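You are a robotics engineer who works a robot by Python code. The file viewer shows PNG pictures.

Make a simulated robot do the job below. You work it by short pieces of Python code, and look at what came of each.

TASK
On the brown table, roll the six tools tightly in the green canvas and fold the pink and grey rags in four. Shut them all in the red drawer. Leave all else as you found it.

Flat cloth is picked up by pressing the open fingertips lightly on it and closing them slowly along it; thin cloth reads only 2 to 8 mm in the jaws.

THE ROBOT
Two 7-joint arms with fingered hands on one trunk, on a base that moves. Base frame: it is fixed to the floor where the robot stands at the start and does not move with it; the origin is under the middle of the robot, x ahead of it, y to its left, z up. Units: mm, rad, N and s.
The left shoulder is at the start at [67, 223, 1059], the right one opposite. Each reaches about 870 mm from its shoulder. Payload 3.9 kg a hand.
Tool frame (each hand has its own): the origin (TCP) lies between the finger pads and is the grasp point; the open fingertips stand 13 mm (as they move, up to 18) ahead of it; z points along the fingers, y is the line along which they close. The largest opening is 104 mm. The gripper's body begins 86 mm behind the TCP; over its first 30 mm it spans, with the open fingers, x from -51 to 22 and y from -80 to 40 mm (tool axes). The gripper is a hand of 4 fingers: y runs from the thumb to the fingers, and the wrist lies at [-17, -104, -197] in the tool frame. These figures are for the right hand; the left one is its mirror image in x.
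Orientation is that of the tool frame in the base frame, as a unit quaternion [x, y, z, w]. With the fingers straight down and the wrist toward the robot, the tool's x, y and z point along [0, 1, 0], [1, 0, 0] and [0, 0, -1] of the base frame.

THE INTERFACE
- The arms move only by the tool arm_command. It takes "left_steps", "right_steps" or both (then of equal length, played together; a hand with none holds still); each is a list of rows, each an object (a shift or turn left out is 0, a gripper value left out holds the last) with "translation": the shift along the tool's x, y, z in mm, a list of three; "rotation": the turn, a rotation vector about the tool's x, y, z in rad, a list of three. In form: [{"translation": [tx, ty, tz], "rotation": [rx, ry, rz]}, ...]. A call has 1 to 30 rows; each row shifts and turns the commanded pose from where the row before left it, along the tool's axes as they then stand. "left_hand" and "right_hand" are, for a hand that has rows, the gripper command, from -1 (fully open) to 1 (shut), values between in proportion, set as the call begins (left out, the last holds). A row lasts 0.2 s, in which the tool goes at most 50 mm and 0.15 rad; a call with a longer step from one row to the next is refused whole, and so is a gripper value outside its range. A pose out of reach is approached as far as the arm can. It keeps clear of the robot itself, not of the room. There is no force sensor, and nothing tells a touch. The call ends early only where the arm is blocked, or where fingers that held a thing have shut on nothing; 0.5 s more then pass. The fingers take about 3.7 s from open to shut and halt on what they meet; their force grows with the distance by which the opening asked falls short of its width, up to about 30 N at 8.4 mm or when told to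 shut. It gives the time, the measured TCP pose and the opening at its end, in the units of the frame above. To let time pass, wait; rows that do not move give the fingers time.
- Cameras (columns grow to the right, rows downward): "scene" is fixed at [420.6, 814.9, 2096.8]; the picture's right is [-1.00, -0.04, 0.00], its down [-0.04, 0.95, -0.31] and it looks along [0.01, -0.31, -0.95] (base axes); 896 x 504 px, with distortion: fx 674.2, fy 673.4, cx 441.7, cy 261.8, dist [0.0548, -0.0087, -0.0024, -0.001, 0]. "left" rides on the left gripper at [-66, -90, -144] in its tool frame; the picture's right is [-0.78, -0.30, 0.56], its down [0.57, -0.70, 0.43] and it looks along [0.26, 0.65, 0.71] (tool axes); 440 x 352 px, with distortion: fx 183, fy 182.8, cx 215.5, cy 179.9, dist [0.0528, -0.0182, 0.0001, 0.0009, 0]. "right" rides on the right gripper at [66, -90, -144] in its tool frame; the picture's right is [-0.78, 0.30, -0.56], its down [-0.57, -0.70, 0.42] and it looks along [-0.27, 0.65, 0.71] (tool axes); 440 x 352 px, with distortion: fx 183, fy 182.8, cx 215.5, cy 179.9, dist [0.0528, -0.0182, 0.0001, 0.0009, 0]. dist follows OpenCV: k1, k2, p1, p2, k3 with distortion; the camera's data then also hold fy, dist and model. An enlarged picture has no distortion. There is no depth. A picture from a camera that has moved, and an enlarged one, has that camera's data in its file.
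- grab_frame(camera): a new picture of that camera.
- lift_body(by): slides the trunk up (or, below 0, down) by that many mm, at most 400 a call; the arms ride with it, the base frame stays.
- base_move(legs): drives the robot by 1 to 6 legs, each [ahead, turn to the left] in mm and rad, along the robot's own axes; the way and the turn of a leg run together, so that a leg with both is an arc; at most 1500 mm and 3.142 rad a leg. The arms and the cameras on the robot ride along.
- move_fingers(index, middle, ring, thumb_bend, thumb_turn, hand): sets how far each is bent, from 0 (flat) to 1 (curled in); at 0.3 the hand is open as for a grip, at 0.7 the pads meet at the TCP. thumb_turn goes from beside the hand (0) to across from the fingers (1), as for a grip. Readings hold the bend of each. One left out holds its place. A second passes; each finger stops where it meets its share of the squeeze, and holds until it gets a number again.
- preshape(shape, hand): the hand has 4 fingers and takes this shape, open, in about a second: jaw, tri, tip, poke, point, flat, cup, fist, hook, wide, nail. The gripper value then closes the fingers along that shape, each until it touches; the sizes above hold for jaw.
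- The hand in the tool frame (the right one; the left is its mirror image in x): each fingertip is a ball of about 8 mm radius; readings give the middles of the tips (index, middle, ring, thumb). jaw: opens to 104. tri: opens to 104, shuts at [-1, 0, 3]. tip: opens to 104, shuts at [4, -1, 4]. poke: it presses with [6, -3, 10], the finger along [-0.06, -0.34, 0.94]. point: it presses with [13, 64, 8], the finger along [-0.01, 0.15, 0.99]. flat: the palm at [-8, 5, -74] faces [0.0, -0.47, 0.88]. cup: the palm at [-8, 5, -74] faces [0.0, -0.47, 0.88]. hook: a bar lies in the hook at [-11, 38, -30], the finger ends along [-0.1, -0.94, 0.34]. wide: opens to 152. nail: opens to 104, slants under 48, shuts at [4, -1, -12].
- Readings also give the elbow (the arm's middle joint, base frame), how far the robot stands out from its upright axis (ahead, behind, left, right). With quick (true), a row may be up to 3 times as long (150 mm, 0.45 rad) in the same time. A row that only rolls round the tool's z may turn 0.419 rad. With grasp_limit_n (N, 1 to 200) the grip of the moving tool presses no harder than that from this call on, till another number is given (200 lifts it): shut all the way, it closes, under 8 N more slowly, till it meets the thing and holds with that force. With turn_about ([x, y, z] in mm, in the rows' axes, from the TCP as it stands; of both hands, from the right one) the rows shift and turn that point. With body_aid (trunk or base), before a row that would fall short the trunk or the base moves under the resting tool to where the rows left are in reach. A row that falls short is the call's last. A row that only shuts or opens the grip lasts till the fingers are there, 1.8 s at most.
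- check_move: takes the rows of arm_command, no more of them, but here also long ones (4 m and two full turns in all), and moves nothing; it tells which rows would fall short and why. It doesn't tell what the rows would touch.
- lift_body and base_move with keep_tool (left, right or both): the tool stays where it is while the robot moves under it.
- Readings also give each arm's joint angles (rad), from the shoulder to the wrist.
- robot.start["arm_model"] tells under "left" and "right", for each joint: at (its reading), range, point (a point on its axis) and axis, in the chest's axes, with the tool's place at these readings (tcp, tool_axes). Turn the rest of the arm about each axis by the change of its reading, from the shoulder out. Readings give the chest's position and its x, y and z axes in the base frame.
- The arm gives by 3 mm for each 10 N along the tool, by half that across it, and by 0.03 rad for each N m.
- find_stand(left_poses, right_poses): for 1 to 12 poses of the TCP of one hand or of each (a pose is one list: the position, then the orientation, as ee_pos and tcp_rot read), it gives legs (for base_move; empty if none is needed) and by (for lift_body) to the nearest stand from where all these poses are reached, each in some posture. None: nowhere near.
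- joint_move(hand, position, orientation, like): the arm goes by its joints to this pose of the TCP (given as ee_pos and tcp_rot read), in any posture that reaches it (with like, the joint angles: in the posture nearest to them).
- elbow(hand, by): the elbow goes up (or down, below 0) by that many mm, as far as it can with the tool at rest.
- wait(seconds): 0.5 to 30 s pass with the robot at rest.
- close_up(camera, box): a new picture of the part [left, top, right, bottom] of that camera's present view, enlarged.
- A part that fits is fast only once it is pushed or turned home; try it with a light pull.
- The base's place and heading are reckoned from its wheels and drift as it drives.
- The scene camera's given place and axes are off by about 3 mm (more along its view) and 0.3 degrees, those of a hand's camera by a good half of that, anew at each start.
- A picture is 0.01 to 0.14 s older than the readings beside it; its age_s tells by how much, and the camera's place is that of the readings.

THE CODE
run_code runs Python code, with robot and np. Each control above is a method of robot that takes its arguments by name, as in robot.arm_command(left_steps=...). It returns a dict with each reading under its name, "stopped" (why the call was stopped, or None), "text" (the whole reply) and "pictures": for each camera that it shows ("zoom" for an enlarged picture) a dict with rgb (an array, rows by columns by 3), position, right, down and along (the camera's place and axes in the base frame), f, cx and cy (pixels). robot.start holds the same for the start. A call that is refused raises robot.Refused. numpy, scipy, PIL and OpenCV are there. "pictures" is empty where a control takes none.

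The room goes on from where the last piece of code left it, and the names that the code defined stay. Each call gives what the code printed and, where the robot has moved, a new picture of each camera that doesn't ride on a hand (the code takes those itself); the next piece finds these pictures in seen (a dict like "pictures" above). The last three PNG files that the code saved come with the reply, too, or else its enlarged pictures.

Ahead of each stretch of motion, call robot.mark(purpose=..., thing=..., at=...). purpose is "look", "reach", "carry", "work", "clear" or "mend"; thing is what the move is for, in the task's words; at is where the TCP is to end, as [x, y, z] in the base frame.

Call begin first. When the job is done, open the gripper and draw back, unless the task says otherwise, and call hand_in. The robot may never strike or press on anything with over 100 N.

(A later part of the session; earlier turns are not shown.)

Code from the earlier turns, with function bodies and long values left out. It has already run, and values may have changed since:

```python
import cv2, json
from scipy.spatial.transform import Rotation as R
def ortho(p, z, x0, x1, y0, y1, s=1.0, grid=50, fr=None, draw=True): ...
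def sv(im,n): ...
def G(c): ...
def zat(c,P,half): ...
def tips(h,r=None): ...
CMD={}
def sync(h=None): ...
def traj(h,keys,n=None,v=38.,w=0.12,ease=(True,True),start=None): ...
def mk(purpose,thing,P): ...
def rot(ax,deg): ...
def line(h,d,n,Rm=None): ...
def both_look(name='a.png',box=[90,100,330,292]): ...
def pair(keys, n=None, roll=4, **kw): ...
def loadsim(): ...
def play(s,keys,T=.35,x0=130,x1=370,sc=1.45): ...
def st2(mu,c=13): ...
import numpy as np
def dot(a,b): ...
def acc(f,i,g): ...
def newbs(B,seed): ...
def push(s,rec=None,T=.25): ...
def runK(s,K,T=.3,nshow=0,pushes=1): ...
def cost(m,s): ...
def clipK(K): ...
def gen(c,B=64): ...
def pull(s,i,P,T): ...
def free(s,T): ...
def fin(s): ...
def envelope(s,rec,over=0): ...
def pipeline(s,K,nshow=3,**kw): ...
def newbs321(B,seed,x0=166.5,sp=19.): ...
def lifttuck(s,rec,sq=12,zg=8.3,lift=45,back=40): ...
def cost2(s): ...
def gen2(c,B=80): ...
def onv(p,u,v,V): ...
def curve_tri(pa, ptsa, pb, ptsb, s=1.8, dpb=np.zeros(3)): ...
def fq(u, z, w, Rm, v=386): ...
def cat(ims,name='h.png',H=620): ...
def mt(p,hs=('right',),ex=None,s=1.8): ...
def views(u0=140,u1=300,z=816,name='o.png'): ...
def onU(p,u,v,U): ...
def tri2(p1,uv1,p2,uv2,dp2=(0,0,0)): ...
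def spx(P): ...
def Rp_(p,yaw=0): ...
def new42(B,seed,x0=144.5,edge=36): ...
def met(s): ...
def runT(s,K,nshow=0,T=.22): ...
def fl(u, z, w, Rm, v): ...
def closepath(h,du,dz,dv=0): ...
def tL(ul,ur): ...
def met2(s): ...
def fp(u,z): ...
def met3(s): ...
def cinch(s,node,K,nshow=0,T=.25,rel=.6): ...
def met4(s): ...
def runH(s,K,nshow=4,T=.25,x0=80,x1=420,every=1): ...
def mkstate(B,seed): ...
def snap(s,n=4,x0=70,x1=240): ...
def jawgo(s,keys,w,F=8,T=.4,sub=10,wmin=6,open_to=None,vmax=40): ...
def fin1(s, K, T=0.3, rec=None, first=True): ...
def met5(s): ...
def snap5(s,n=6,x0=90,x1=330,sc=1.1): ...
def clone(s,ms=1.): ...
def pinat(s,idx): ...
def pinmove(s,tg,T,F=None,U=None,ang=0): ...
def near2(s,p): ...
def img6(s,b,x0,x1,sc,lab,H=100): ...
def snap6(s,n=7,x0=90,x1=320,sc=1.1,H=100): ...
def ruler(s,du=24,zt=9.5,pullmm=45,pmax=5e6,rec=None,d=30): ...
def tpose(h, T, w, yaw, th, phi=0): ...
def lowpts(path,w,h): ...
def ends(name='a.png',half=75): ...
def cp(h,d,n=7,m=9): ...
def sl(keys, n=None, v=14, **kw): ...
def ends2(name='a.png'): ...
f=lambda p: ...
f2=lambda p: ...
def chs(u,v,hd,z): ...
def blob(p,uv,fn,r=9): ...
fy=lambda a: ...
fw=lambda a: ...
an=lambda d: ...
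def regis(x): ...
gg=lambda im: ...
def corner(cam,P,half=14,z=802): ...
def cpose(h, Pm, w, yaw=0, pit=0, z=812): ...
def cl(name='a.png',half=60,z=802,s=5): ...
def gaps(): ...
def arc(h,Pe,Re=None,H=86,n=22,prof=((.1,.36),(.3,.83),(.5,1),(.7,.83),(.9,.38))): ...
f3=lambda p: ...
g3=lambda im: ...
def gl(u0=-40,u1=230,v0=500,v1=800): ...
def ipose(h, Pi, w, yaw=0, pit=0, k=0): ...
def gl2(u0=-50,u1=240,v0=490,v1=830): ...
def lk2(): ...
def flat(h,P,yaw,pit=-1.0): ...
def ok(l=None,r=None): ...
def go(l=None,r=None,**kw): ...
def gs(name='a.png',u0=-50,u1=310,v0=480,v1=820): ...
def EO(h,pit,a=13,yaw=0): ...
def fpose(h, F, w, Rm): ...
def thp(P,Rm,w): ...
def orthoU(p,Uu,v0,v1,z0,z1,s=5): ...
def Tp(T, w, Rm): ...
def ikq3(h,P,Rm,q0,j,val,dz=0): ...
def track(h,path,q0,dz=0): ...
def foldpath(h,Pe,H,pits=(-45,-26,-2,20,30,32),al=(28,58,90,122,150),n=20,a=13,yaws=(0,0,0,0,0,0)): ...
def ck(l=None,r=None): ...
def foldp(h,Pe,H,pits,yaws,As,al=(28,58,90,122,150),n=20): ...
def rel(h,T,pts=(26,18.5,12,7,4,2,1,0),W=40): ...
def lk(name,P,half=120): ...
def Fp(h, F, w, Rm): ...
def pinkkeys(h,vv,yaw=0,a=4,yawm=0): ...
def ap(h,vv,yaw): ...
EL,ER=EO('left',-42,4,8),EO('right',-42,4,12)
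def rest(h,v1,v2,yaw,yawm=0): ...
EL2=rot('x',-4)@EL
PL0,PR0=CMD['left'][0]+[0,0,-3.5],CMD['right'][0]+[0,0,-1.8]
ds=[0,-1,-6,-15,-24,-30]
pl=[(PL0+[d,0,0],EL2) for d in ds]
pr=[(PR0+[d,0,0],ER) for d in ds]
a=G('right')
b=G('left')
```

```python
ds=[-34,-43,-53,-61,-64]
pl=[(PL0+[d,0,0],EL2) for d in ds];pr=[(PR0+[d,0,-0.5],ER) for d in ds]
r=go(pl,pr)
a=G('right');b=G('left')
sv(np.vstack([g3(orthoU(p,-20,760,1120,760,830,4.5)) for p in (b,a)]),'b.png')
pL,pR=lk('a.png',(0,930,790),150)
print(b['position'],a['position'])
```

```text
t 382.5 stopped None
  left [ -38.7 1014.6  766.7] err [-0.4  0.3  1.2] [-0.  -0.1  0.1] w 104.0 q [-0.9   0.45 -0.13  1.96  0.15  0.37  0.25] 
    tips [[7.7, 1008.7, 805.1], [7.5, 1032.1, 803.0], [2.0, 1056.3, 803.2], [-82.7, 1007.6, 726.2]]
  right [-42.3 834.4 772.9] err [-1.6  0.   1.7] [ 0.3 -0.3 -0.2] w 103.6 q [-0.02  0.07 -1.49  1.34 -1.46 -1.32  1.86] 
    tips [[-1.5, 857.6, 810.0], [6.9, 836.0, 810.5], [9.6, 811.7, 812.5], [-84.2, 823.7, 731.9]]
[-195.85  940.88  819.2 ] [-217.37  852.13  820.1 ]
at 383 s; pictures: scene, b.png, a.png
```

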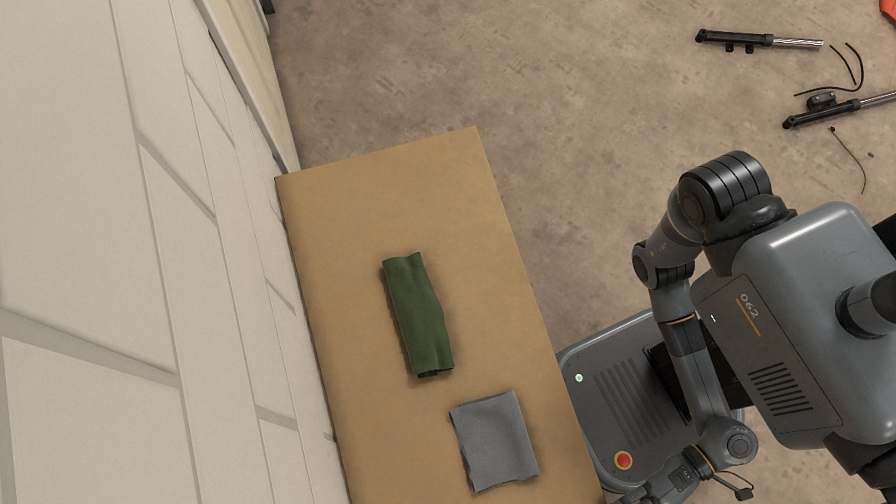

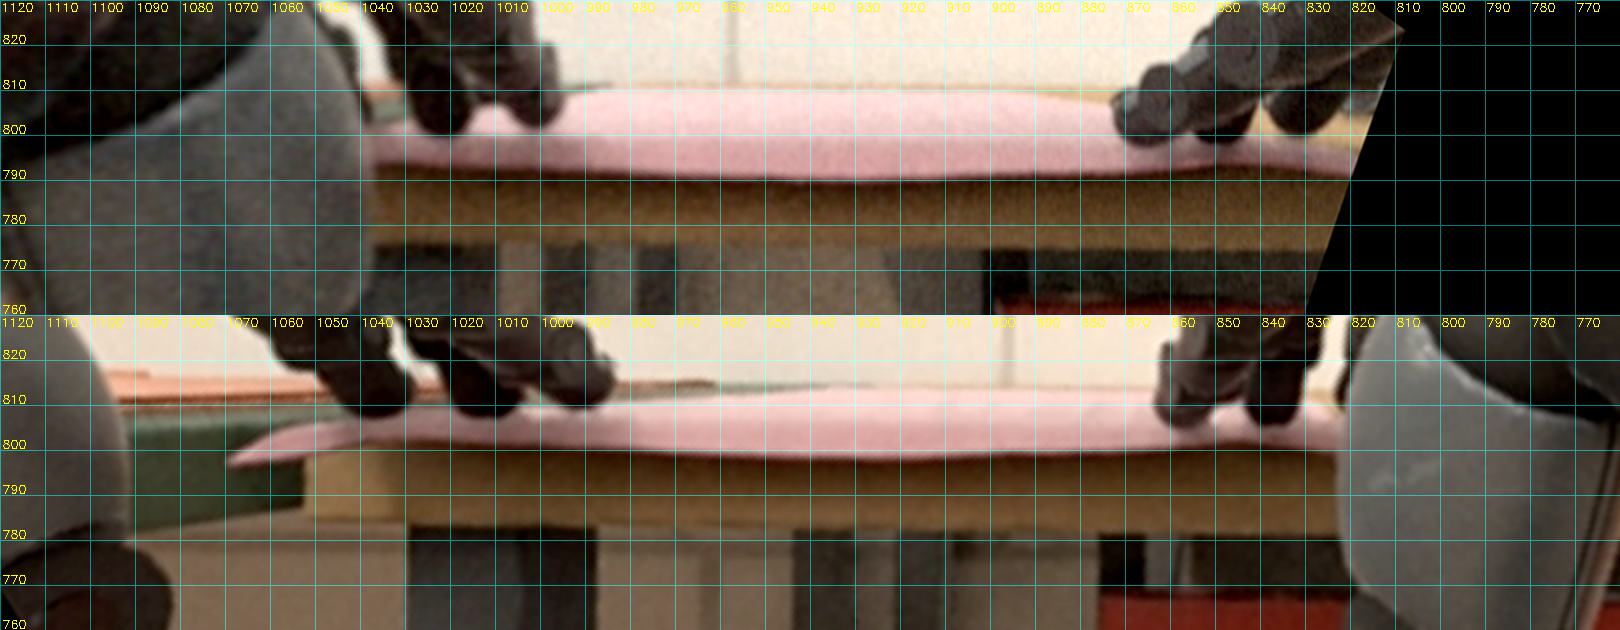

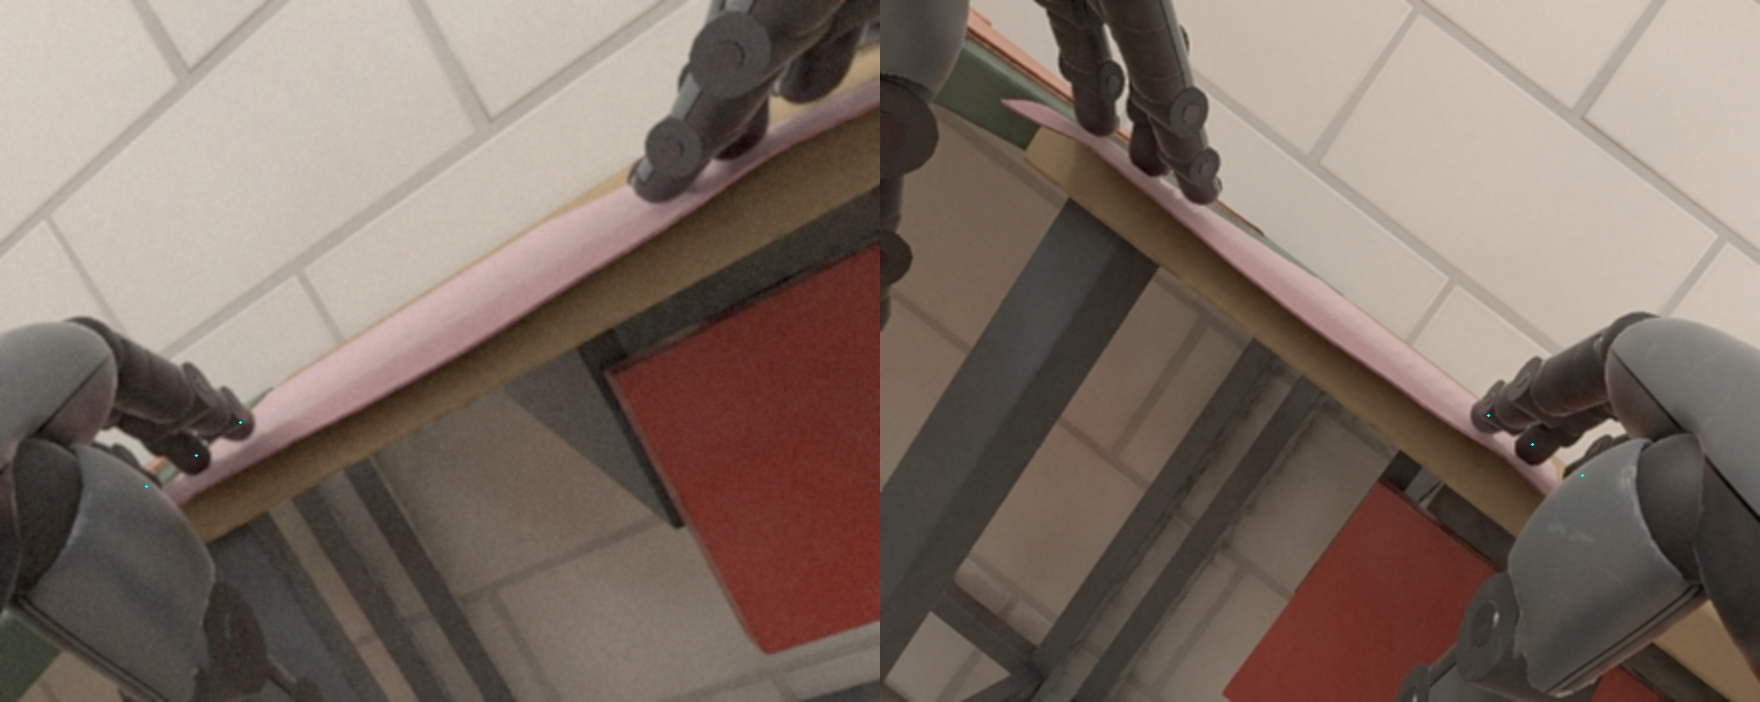

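```python
RmL,RmR=EO('left',-48,4,5),EO('right',-48,4,7)
def narrow(h,Rm1,T1,w0=104,w1=36,n=13,lift=9):
    P0_,R0_=CMD[h];F0=P0_+R0_@np.array([0,w0/2+8,4]);P1,_=Tp(T1,w1,Rm1);F1=P1+Rm1@np.array([0,w1/2+8,4])
    rv=R.from_matrix(Rm1@R0_.T).as_rotvec();out=[]
    for i in range(n):
        t=(i+1)/n;s=t*t*(3-2*t);w=max(w1,w0-5.9*(i+1));Rm=R.from_rotvec(rv*s).as_matrix()@R0_
        F=F0+(F1-F0)*s;F[2]=F0[2]+min(1,(i+1)/1.5)*lift+(F1[2]-F0[2]-lift)*s
        out.append((F-Rm@np.array([0,w/2+8,4]),Rm))
    return out
pl=narrow('left',RmL,(-14,1037,776));pr=narrow('right',RmR,(-15,838,783))
for i,((P,Rm),(Q,Qm)) in enumerate(zip(pl,pr)):
    w=max(36,104-5.6*(i+1));print(thp(P,Rm,w).round(0),(P+Rm@[0,w/2+8,4]).round(0),thp(Q,Qm,w).round(0),(Q+Qm@[0,w/2+8,4]).round(0))
def rest2(h,v2,yaw,a0=4,a1=4,ye=0,yawm=0,pe=30,ue=270):
    ks=[Tp((-15,v2,800),0,EO(h,-48,a0,yaw))]
    Ps=ks[-1][0];Pe=np.array([ue,v2,826.])
    for A,pt,ym in zip((28,58,90,122,150,180),(-43,-24,-2,pe*.65,pe*.95,pe),(.4,1,.7,.25,0,0)):
        t=(1-np.cos(np.radians(A)))/2;P=Ps+(Pe-Ps)*t;P[2]=Ps[2]+(Pe[2]-Ps[2])*t**2+118*np.sin(np.radians(A));ks.append((P,EO(h,pt,a0+(a1-a0)*t,yaw+(ye-yaw)*t+ym*yawm)))
    return ks
for a1,pe in ((4,30),(10,30),(13,30),(13,25)):
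    print(a1,pe,ck(pl+rest2('left',1037,5),pr+rest2('right',838,7,a1=a1,pe=pe)))
```

```text
[ -77. 1009.  733.] [   9. 1021.  808.] [-78. 824. 738.] [  5. 847. 815.]
[ -72. 1010.  739.] [  10. 1022.  812.] [-73. 826. 745.] [  6. 847. 818.]
[ -66. 1013.  743.] [  11. 1023.  812.] [-68. 827. 749.] [  7. 846. 818.]
[ -60. 1016.  746.] [  12. 1025.  812.] [-62. 829. 752.] [  9. 846. 819.]
[ -54. 1019.  750.] [  14. 1027.  813.] [-55. 830. 756.] [ 11. 846. 819.]
[ -48. 1022.  753.] [  16. 1029.  813.] [-49. 832. 759.] [ 13. 846. 820.]
[ -41. 1026.  757.] [  17. 1031.  814.] [-43. 833. 763.] [ 15. 846. 820.]
[ -35. 1029.  761.] [  19. 1033.  814.] [-36. 834. 767.] [ 17. 845. 821.]
[ -29. 1031.  764.] [  20. 1034.  815.] [-30. 835. 771.] [ 18. 845. 821.]
[ -24. 1034.  768.] [  22. 1036.  815.] [-25. 836. 775.] [ 20. 845. 822.]
[ -18. 1035.  773.] [  23. 1037.  815.] [-19. 837. 779.] [ 21. 845. 822.]
[ -15. 1037.  776.] [  23. 1038.  815.] [-16. 838. 783.] [ 21. 845. 822.]
[ -14. 1037.  776.] [  23. 1038.  814.] [-15. 838. 783.] [ 21. 844. 821.]
4 30 OK
10 30 OK
13 30 OK
13 25 OK
at 383 s; pictures: scene
```

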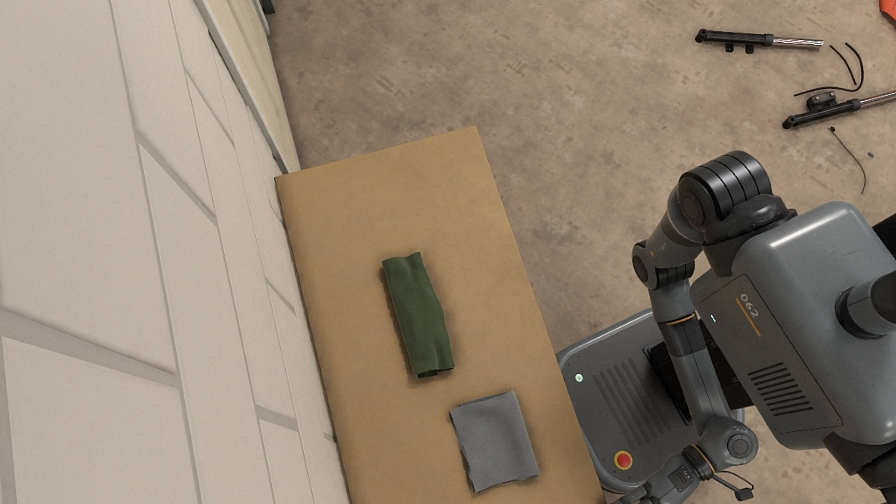

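```python
mk('reach','pink rag',Tp((-15,838,783),36,RmR)[0])
r=go(line('left',[0,0,9],2),line('right',[0,0,9],2),quiet=True)
pl=narrow('left',RmL,(-15,1037,774),lift=1);pr=narrow('right',RmR,(-15,838,781),lift=1)
r=go(pl,pr,lw=36,rw=36)
if r and r['stopped']: sync()
a=G('right');b=G('left')
sv(np.vstack([g3(orthoU(p,-20,760,1120,760,830,4.5)) for p in (b,a)]),'b.png')
b,a=ends('a.png',80)
```

```text
t 386.2 stopped None
  left [   0.6 1038.2  796.3] err [-0.6  0.6  0.6] [ 0.1 -0.1  0.3] w 34.6 q [-0.8   0.5  -0.1   1.92  0.15  0.43  0.25] 
    tips [[20.1, 1030.1, 811.9], [19.4, 1049.2, 812.1], [17.7, 1071.3, 814.6], [-15.1, 1037.9, 774.8]]
  right [  0.3 841.4 803.1] err [-0.6  0.6  0.4] [-0.1  0.1  0.3] w 36.6 q [ 0.04  0.   -1.43  1.3  -1.5  -1.37  1.84] 
    tips [[17.9, 853.9, 820.4], [22.3, 834.6, 819.4], [25.0, 813.6, 822.1], [-14.8, 838.7, 781.0]]
at 386 s; pictures: scene, b.png, a.png
```

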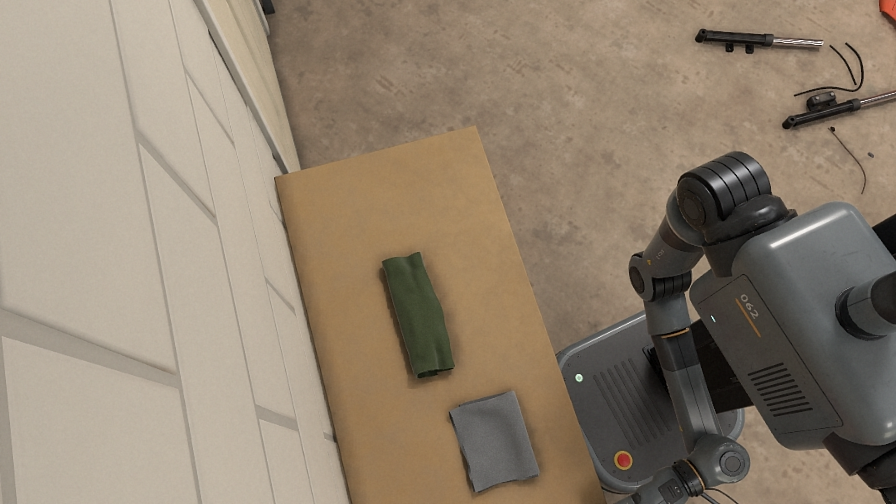

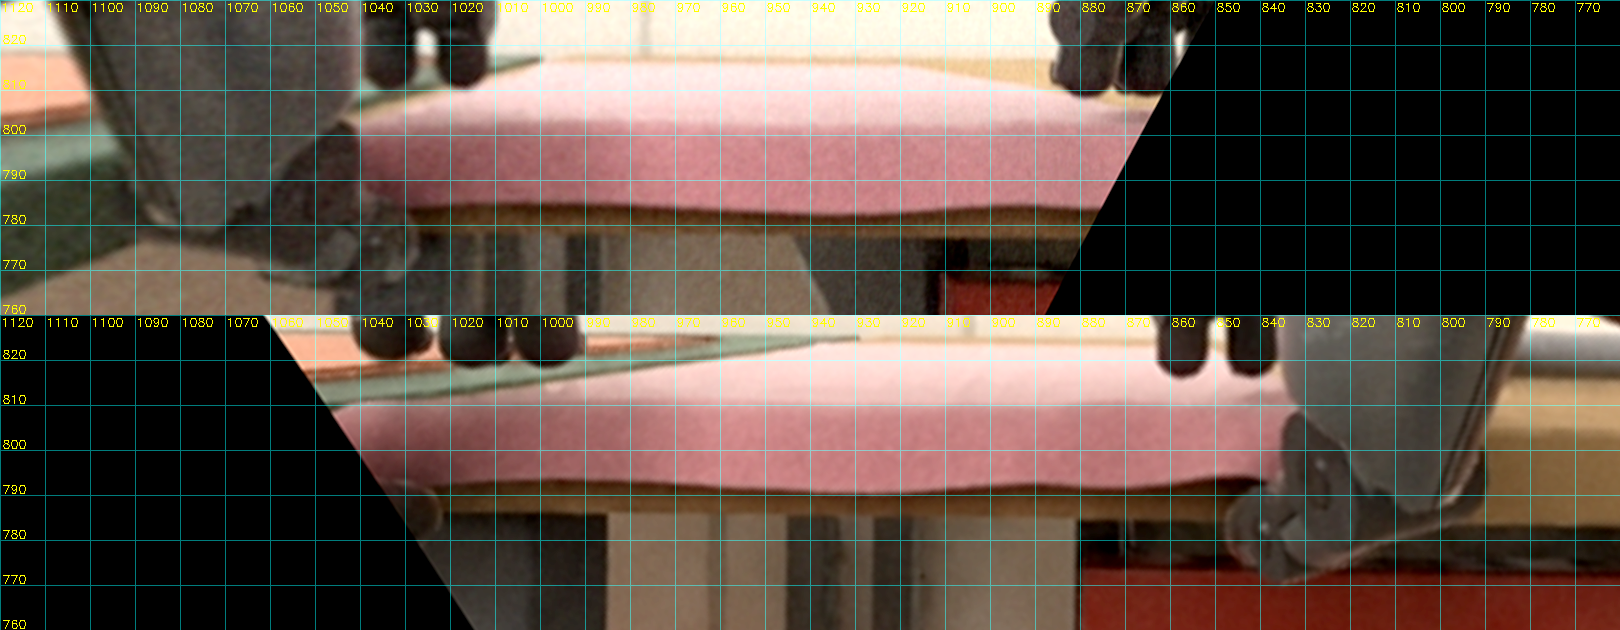

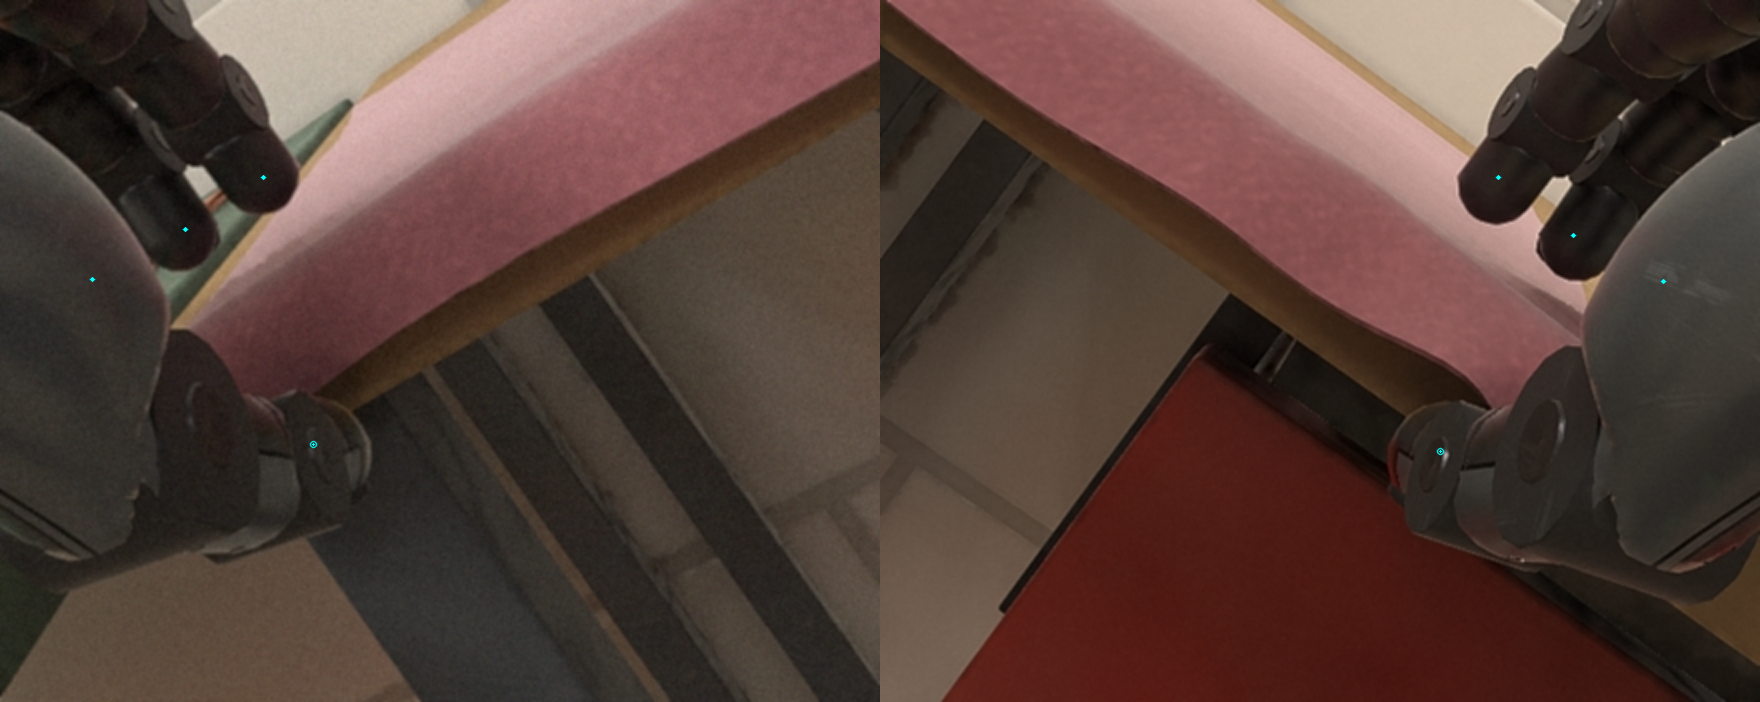

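```python
a=zat('right',tips('right')[3]+[0,5,8],32);b=zat('left',tips('left')[3]+[0,-5,8],32)
c=zat('right',tips('left')[3]+[0,-5,8],32)
sv(np.hstack([cv2.resize(f3(p).astype(np.uint8),None,fx=1.4,fy=1.4,interpolation=cv2.INTER_CUBIC) for p in (b,a,c)]),'a.png')
g=lambda p:np.clip(((np.asarray(p['rgb'])/255.)**.55)*1.5*255-40,0,255).astype(np.uint8)
sv(np.hstack([cv2.resize(g(p),None,fx=1.4,fy=1.4,interpolation=cv2.INTER_CUBIC) for p in (b,a,c)]),'a.png')
z=zat('scene',(-10,820,800),60);sv(g3(ortho(z,795,-80,60,720,900,4,grid=10)),'b.png')
```

```text
at 386 s; pictures: a.png, b.png
```

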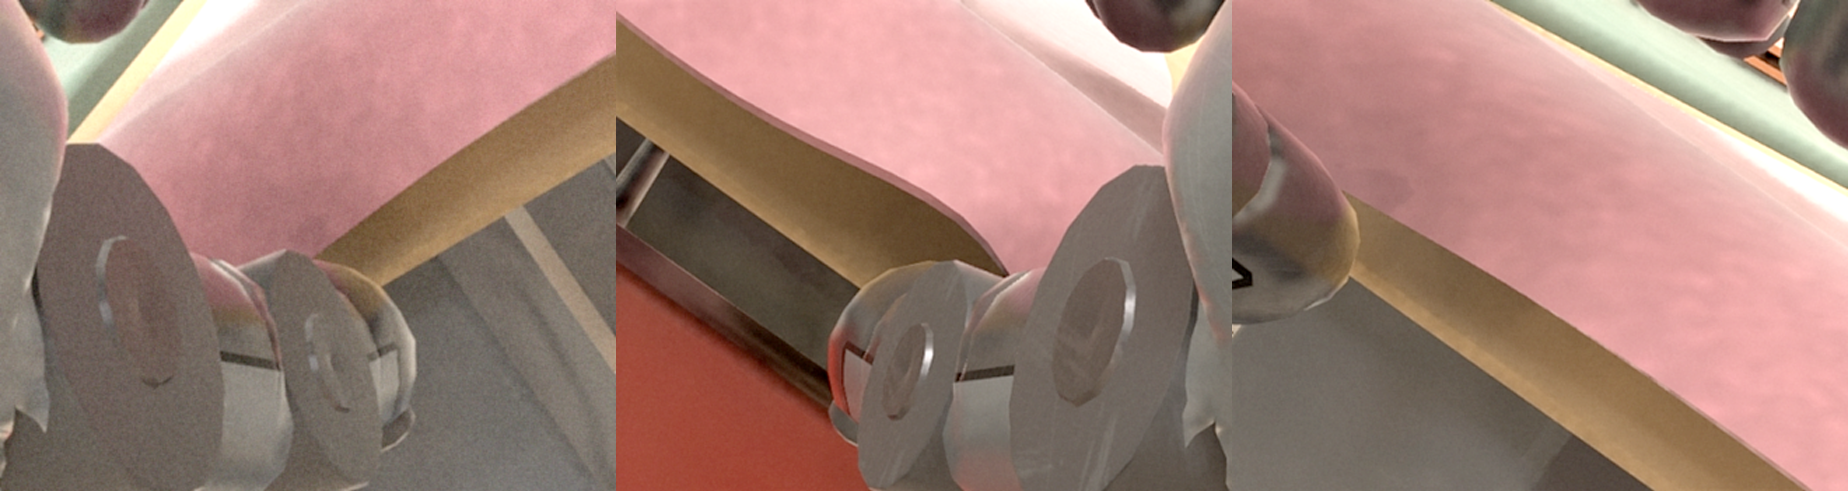

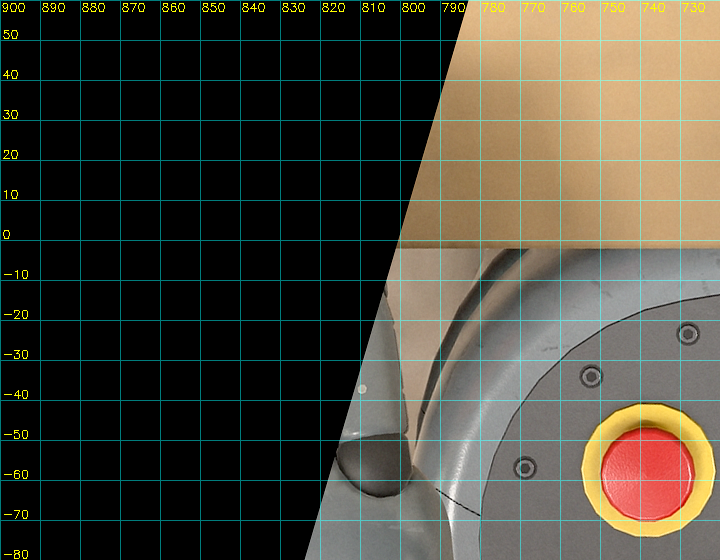

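```python
def thumbpath(Rm,v,pts): return [Tp((u,v,z),w,Rm) for u,z,w in pts]
pts=[(-15,-4,36),(-13,-6,36),(-11,-5.5,36),(-11,1,36),(-11.5,8,36),(-13,14,36),(-15,18,36)]
pl=thumbpath(RmL,1037,[(u,774+z,w) for u,z,w in pts]);pr=thumbpath(RmR,838,[(u+0.5,781+z,w) for u,z,w in pts])
print([ (P+Rm@[0,26,4]).round(0) for P,Rm in pl])
r=go(pl,pr)
a=G('right');b=G('left')
sv(np.vstack([g3(orthoU(p,-20,760,1120,760,830,4.5)) for p in (b,a)]),'b.png')
b,a=ends('a.png',60)
```

```text
[array([  22., 1038.,  808.]), array([  24., 1038.,  806.]), array([  26., 1038.,  807.]), array([  26., 1038.,  813.]), array([  25., 1038.,  820.]), array([  24., 1038.,  826.]), array([  22., 1038.,  830.])]
t 388.1 stopped None
  left [   1.  1037.8  813.8] err [-0.2  0.2  0.1] [ 0.1 -0.1  0.3] w 34.6 q [-0.83  0.51 -0.08  1.98  0.14  0.39  0.26] 
    tips [[20.5, 1029.7, 829.4], [19.8, 1048.8, 829.6], [18.1, 1070.9, 832.1], [-14.7, 1037.5, 792.3]]
  right [  0.1 841.2 820.2] err [-1.3  0.4 -0.5] [-0.1  0.2  0.4] w 36.6 q [ 0.03  0.02 -1.43  1.36 -1.49 -1.37  1.79] 
    tips [[17.7, 853.7, 837.4], [22.1, 834.4, 836.4], [24.9, 813.4, 839.1], [-15.0, 838.4, 798.1]]
at 388 s; pictures: scene, b.png, a.png
```

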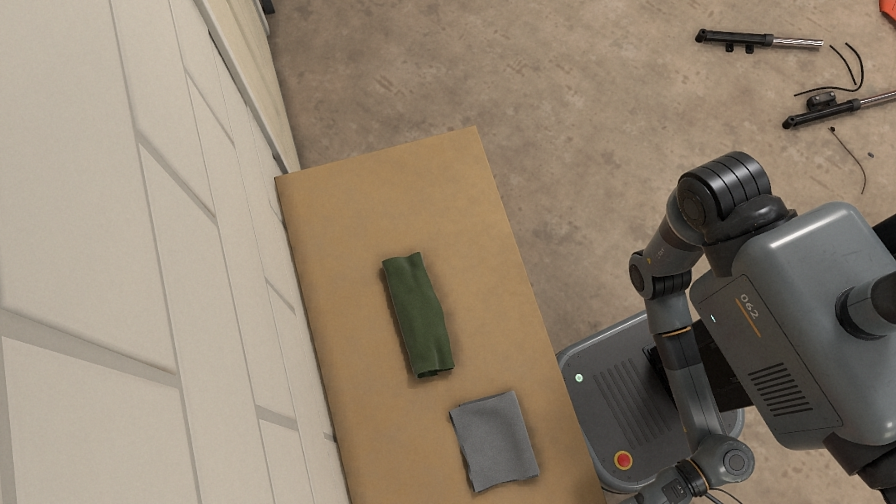

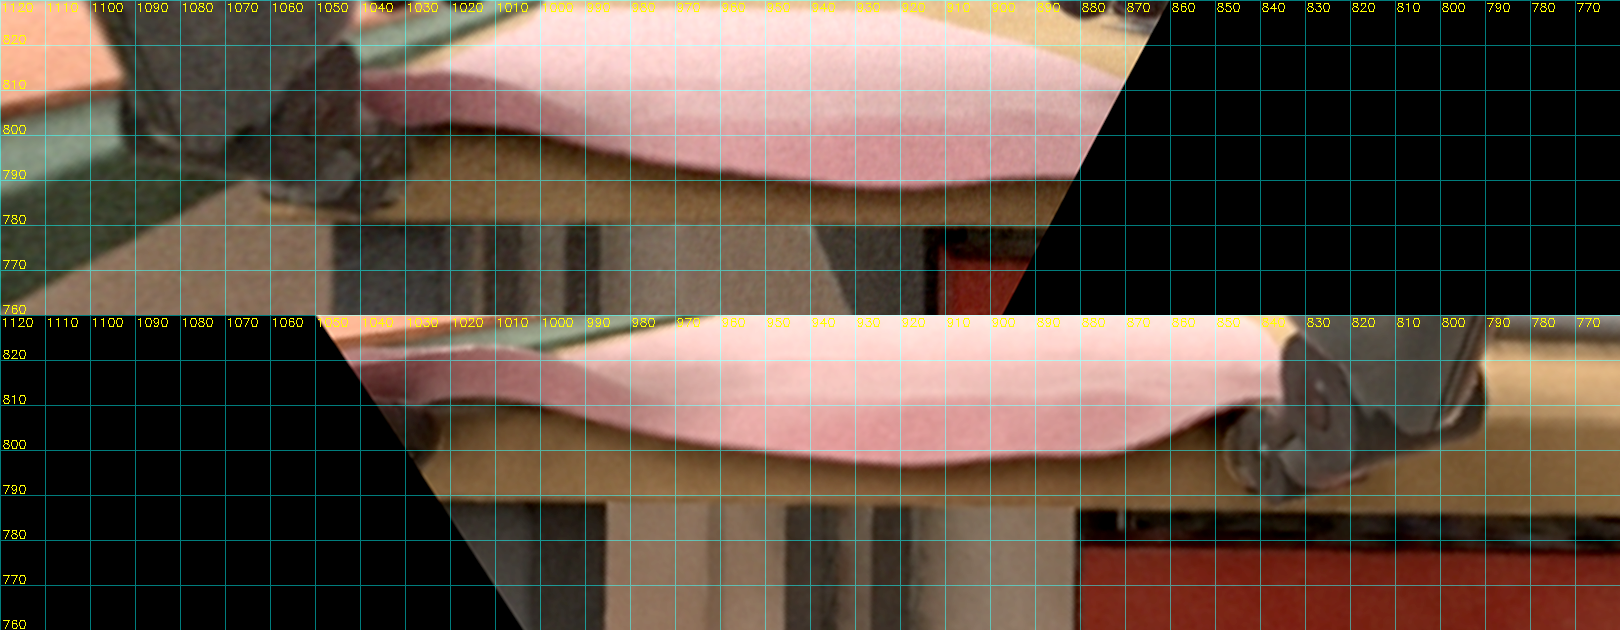

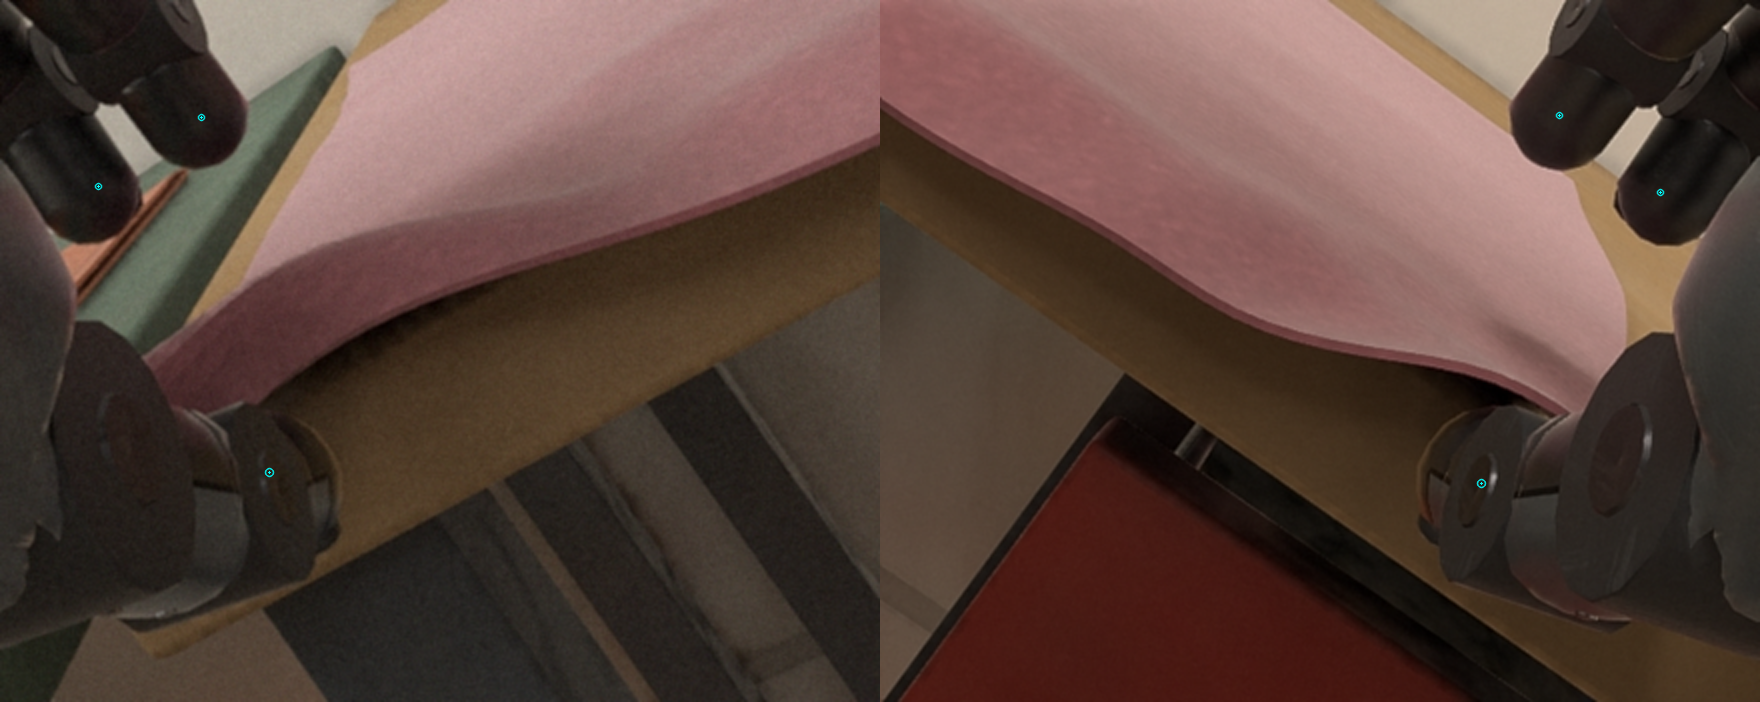

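```python
pl=traj('left',[Tp((-19,1037,794),28,RmL),Tp((-22,1037,796),18,RmL)],n=4);pr=traj('right',[Tp((-14.5,838,801),18,RmR)],n=4)
r=go(pl,pr,lw=18,rw=18)
if r and r['stopped']: sync()
a=G('right');b=G('left')
sv(np.vstack([g3(orthoU(p,-20,760,1120,770,840,4.5)) for p in (b,a)]),'b.png')
b,a=ends('a.png',50)
```

```text
t 389.6 stopped None
  left [ -12.1 1038.2  810.8] err [-0.3  0.8 -0.3] [ 0.1 -0.1  0.3] w 18.2 q [-0.86  0.51 -0.08  1.98  0.14  0.43  0.26] 
    tips [[-0.7, 1030.0, 819.5], [0.7, 1049.8, 820.2], [-4.6, 1069.0, 820.4], [-19.8, 1036.5, 801.4]]
  right [ -5.8 840.5 815.9] err [-1.3  0.7 -0.2] [-0.1  0.1  0.3] w 19.5 q [ 0.02  0.01 -1.44  1.35 -1.5  -1.38  1.8 ] 
    tips [[5.2, 850.4, 825.3], [10.0, 832.6, 825.4], [9.0, 811.4, 826.2], [-13.5, 839.1, 803.0]]
at 390 s; pictures: scene, b.png, a.png
```

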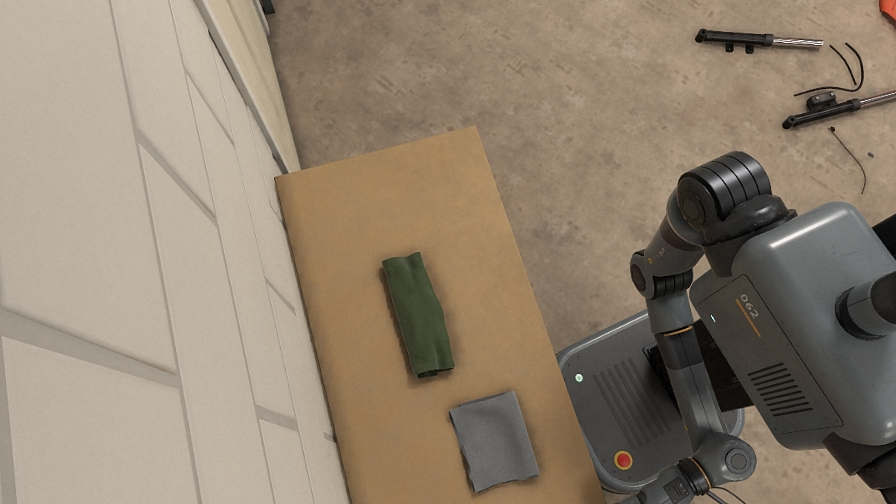

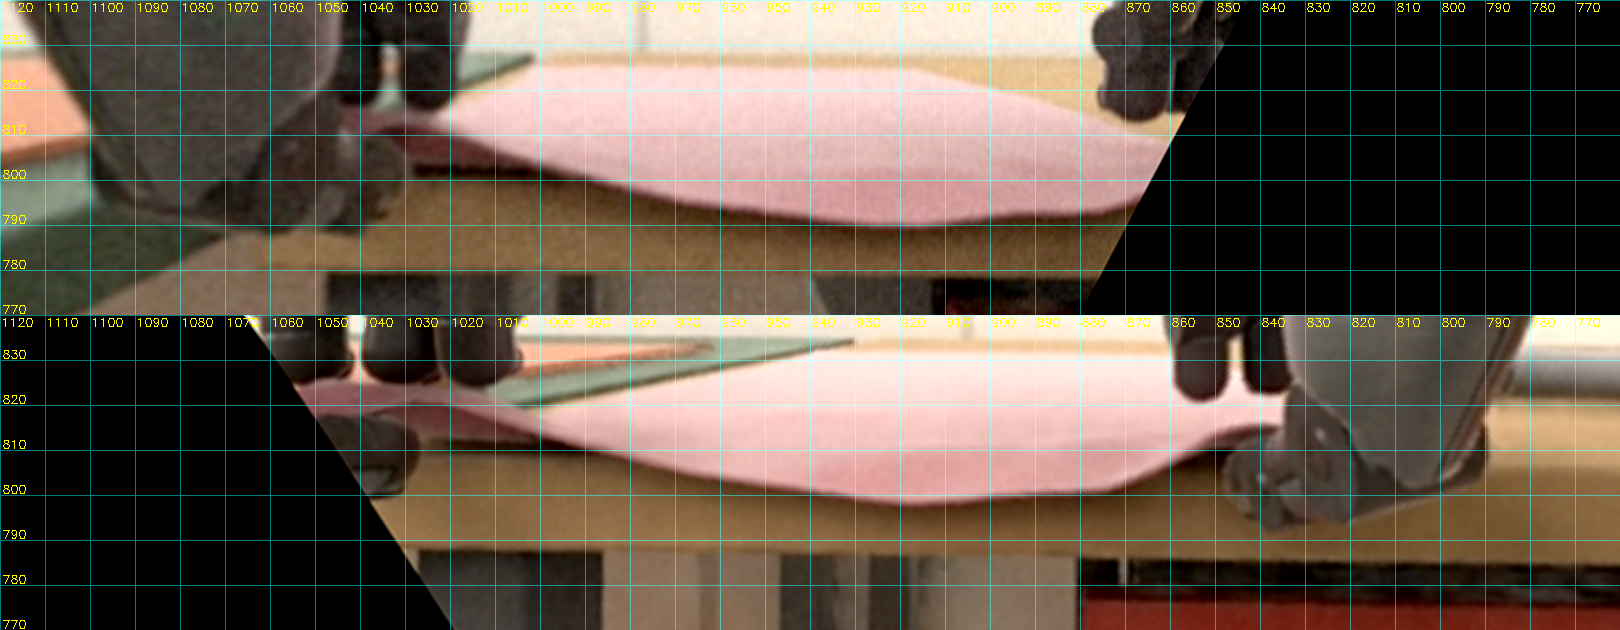

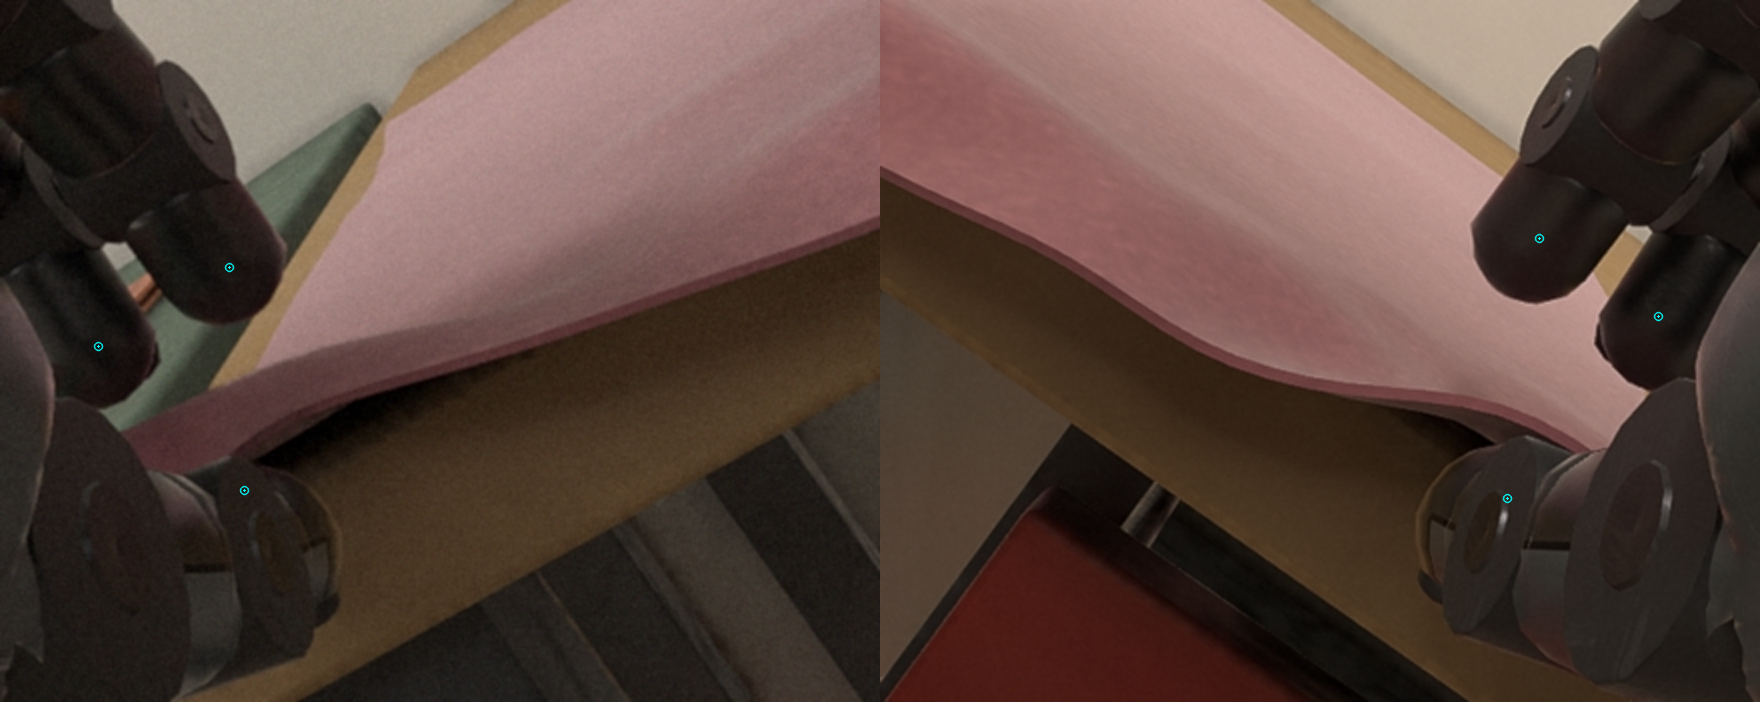

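```python
eL=Tp((-20.5,1037,798),0,RmL);eR=Tp((-14.5,838,802),0,RmR)
pl=traj('left',[eL],n=4)+[eL]*2;pr=traj('right',[eR],n=4)+[eR]*2
r=go(pl,pr,lw=0,rw=0,grasp_limit_n=15)
if r and r['stopped']: sync()
gaps()
a=G('right');b=G('left')
sv(np.vstack([g3(orthoU(p,-20,760,1120,770,840,4.5)) for p in (b,a)]),'b.png')
sv(np.hstack([g3(ortho(b,797,-60,400,760,1120,1.5,grid=20)),g3(ortho(a,804,-60,400,760,1120,1.5,grid=20))]),'c.png')
b,a=ends('a.png',50)
```

```text
t 391.6 stopped None
  left [ -16.7 1037.3  806.7] err [-0.3  0.1  0.3] [ 0.1 -0.1  0.3] w 0.0 q [-0.87  0.51 -0.08  1.97  0.14  0.44  0.26] 
    tips [[-10.3, 1030.1, 806.6], [-10.8, 1048.7, 806.2], [-17.4, 1066.5, 806.5], [-18.7, 1038.2, 796.3]]
  right [-11.3 839.6 811.3] err [-0.9  0.9  0.9] [-0.1  0.1  0.3] w 0.0 q [ 0.01  0.01 -1.44  1.33 -1.51 -1.38  1.82] 
    tips [[-4.5, 847.6, 812.8], [-2.4, 829.7, 812.1], [-5.5, 811.6, 812.1], [-15.5, 839.1, 801.0]]
left [15.6 16.5 30.1]
right [18.3 19.6 31.3]
at 392 s; pictures: scene, b.png, c.png, a.png
```

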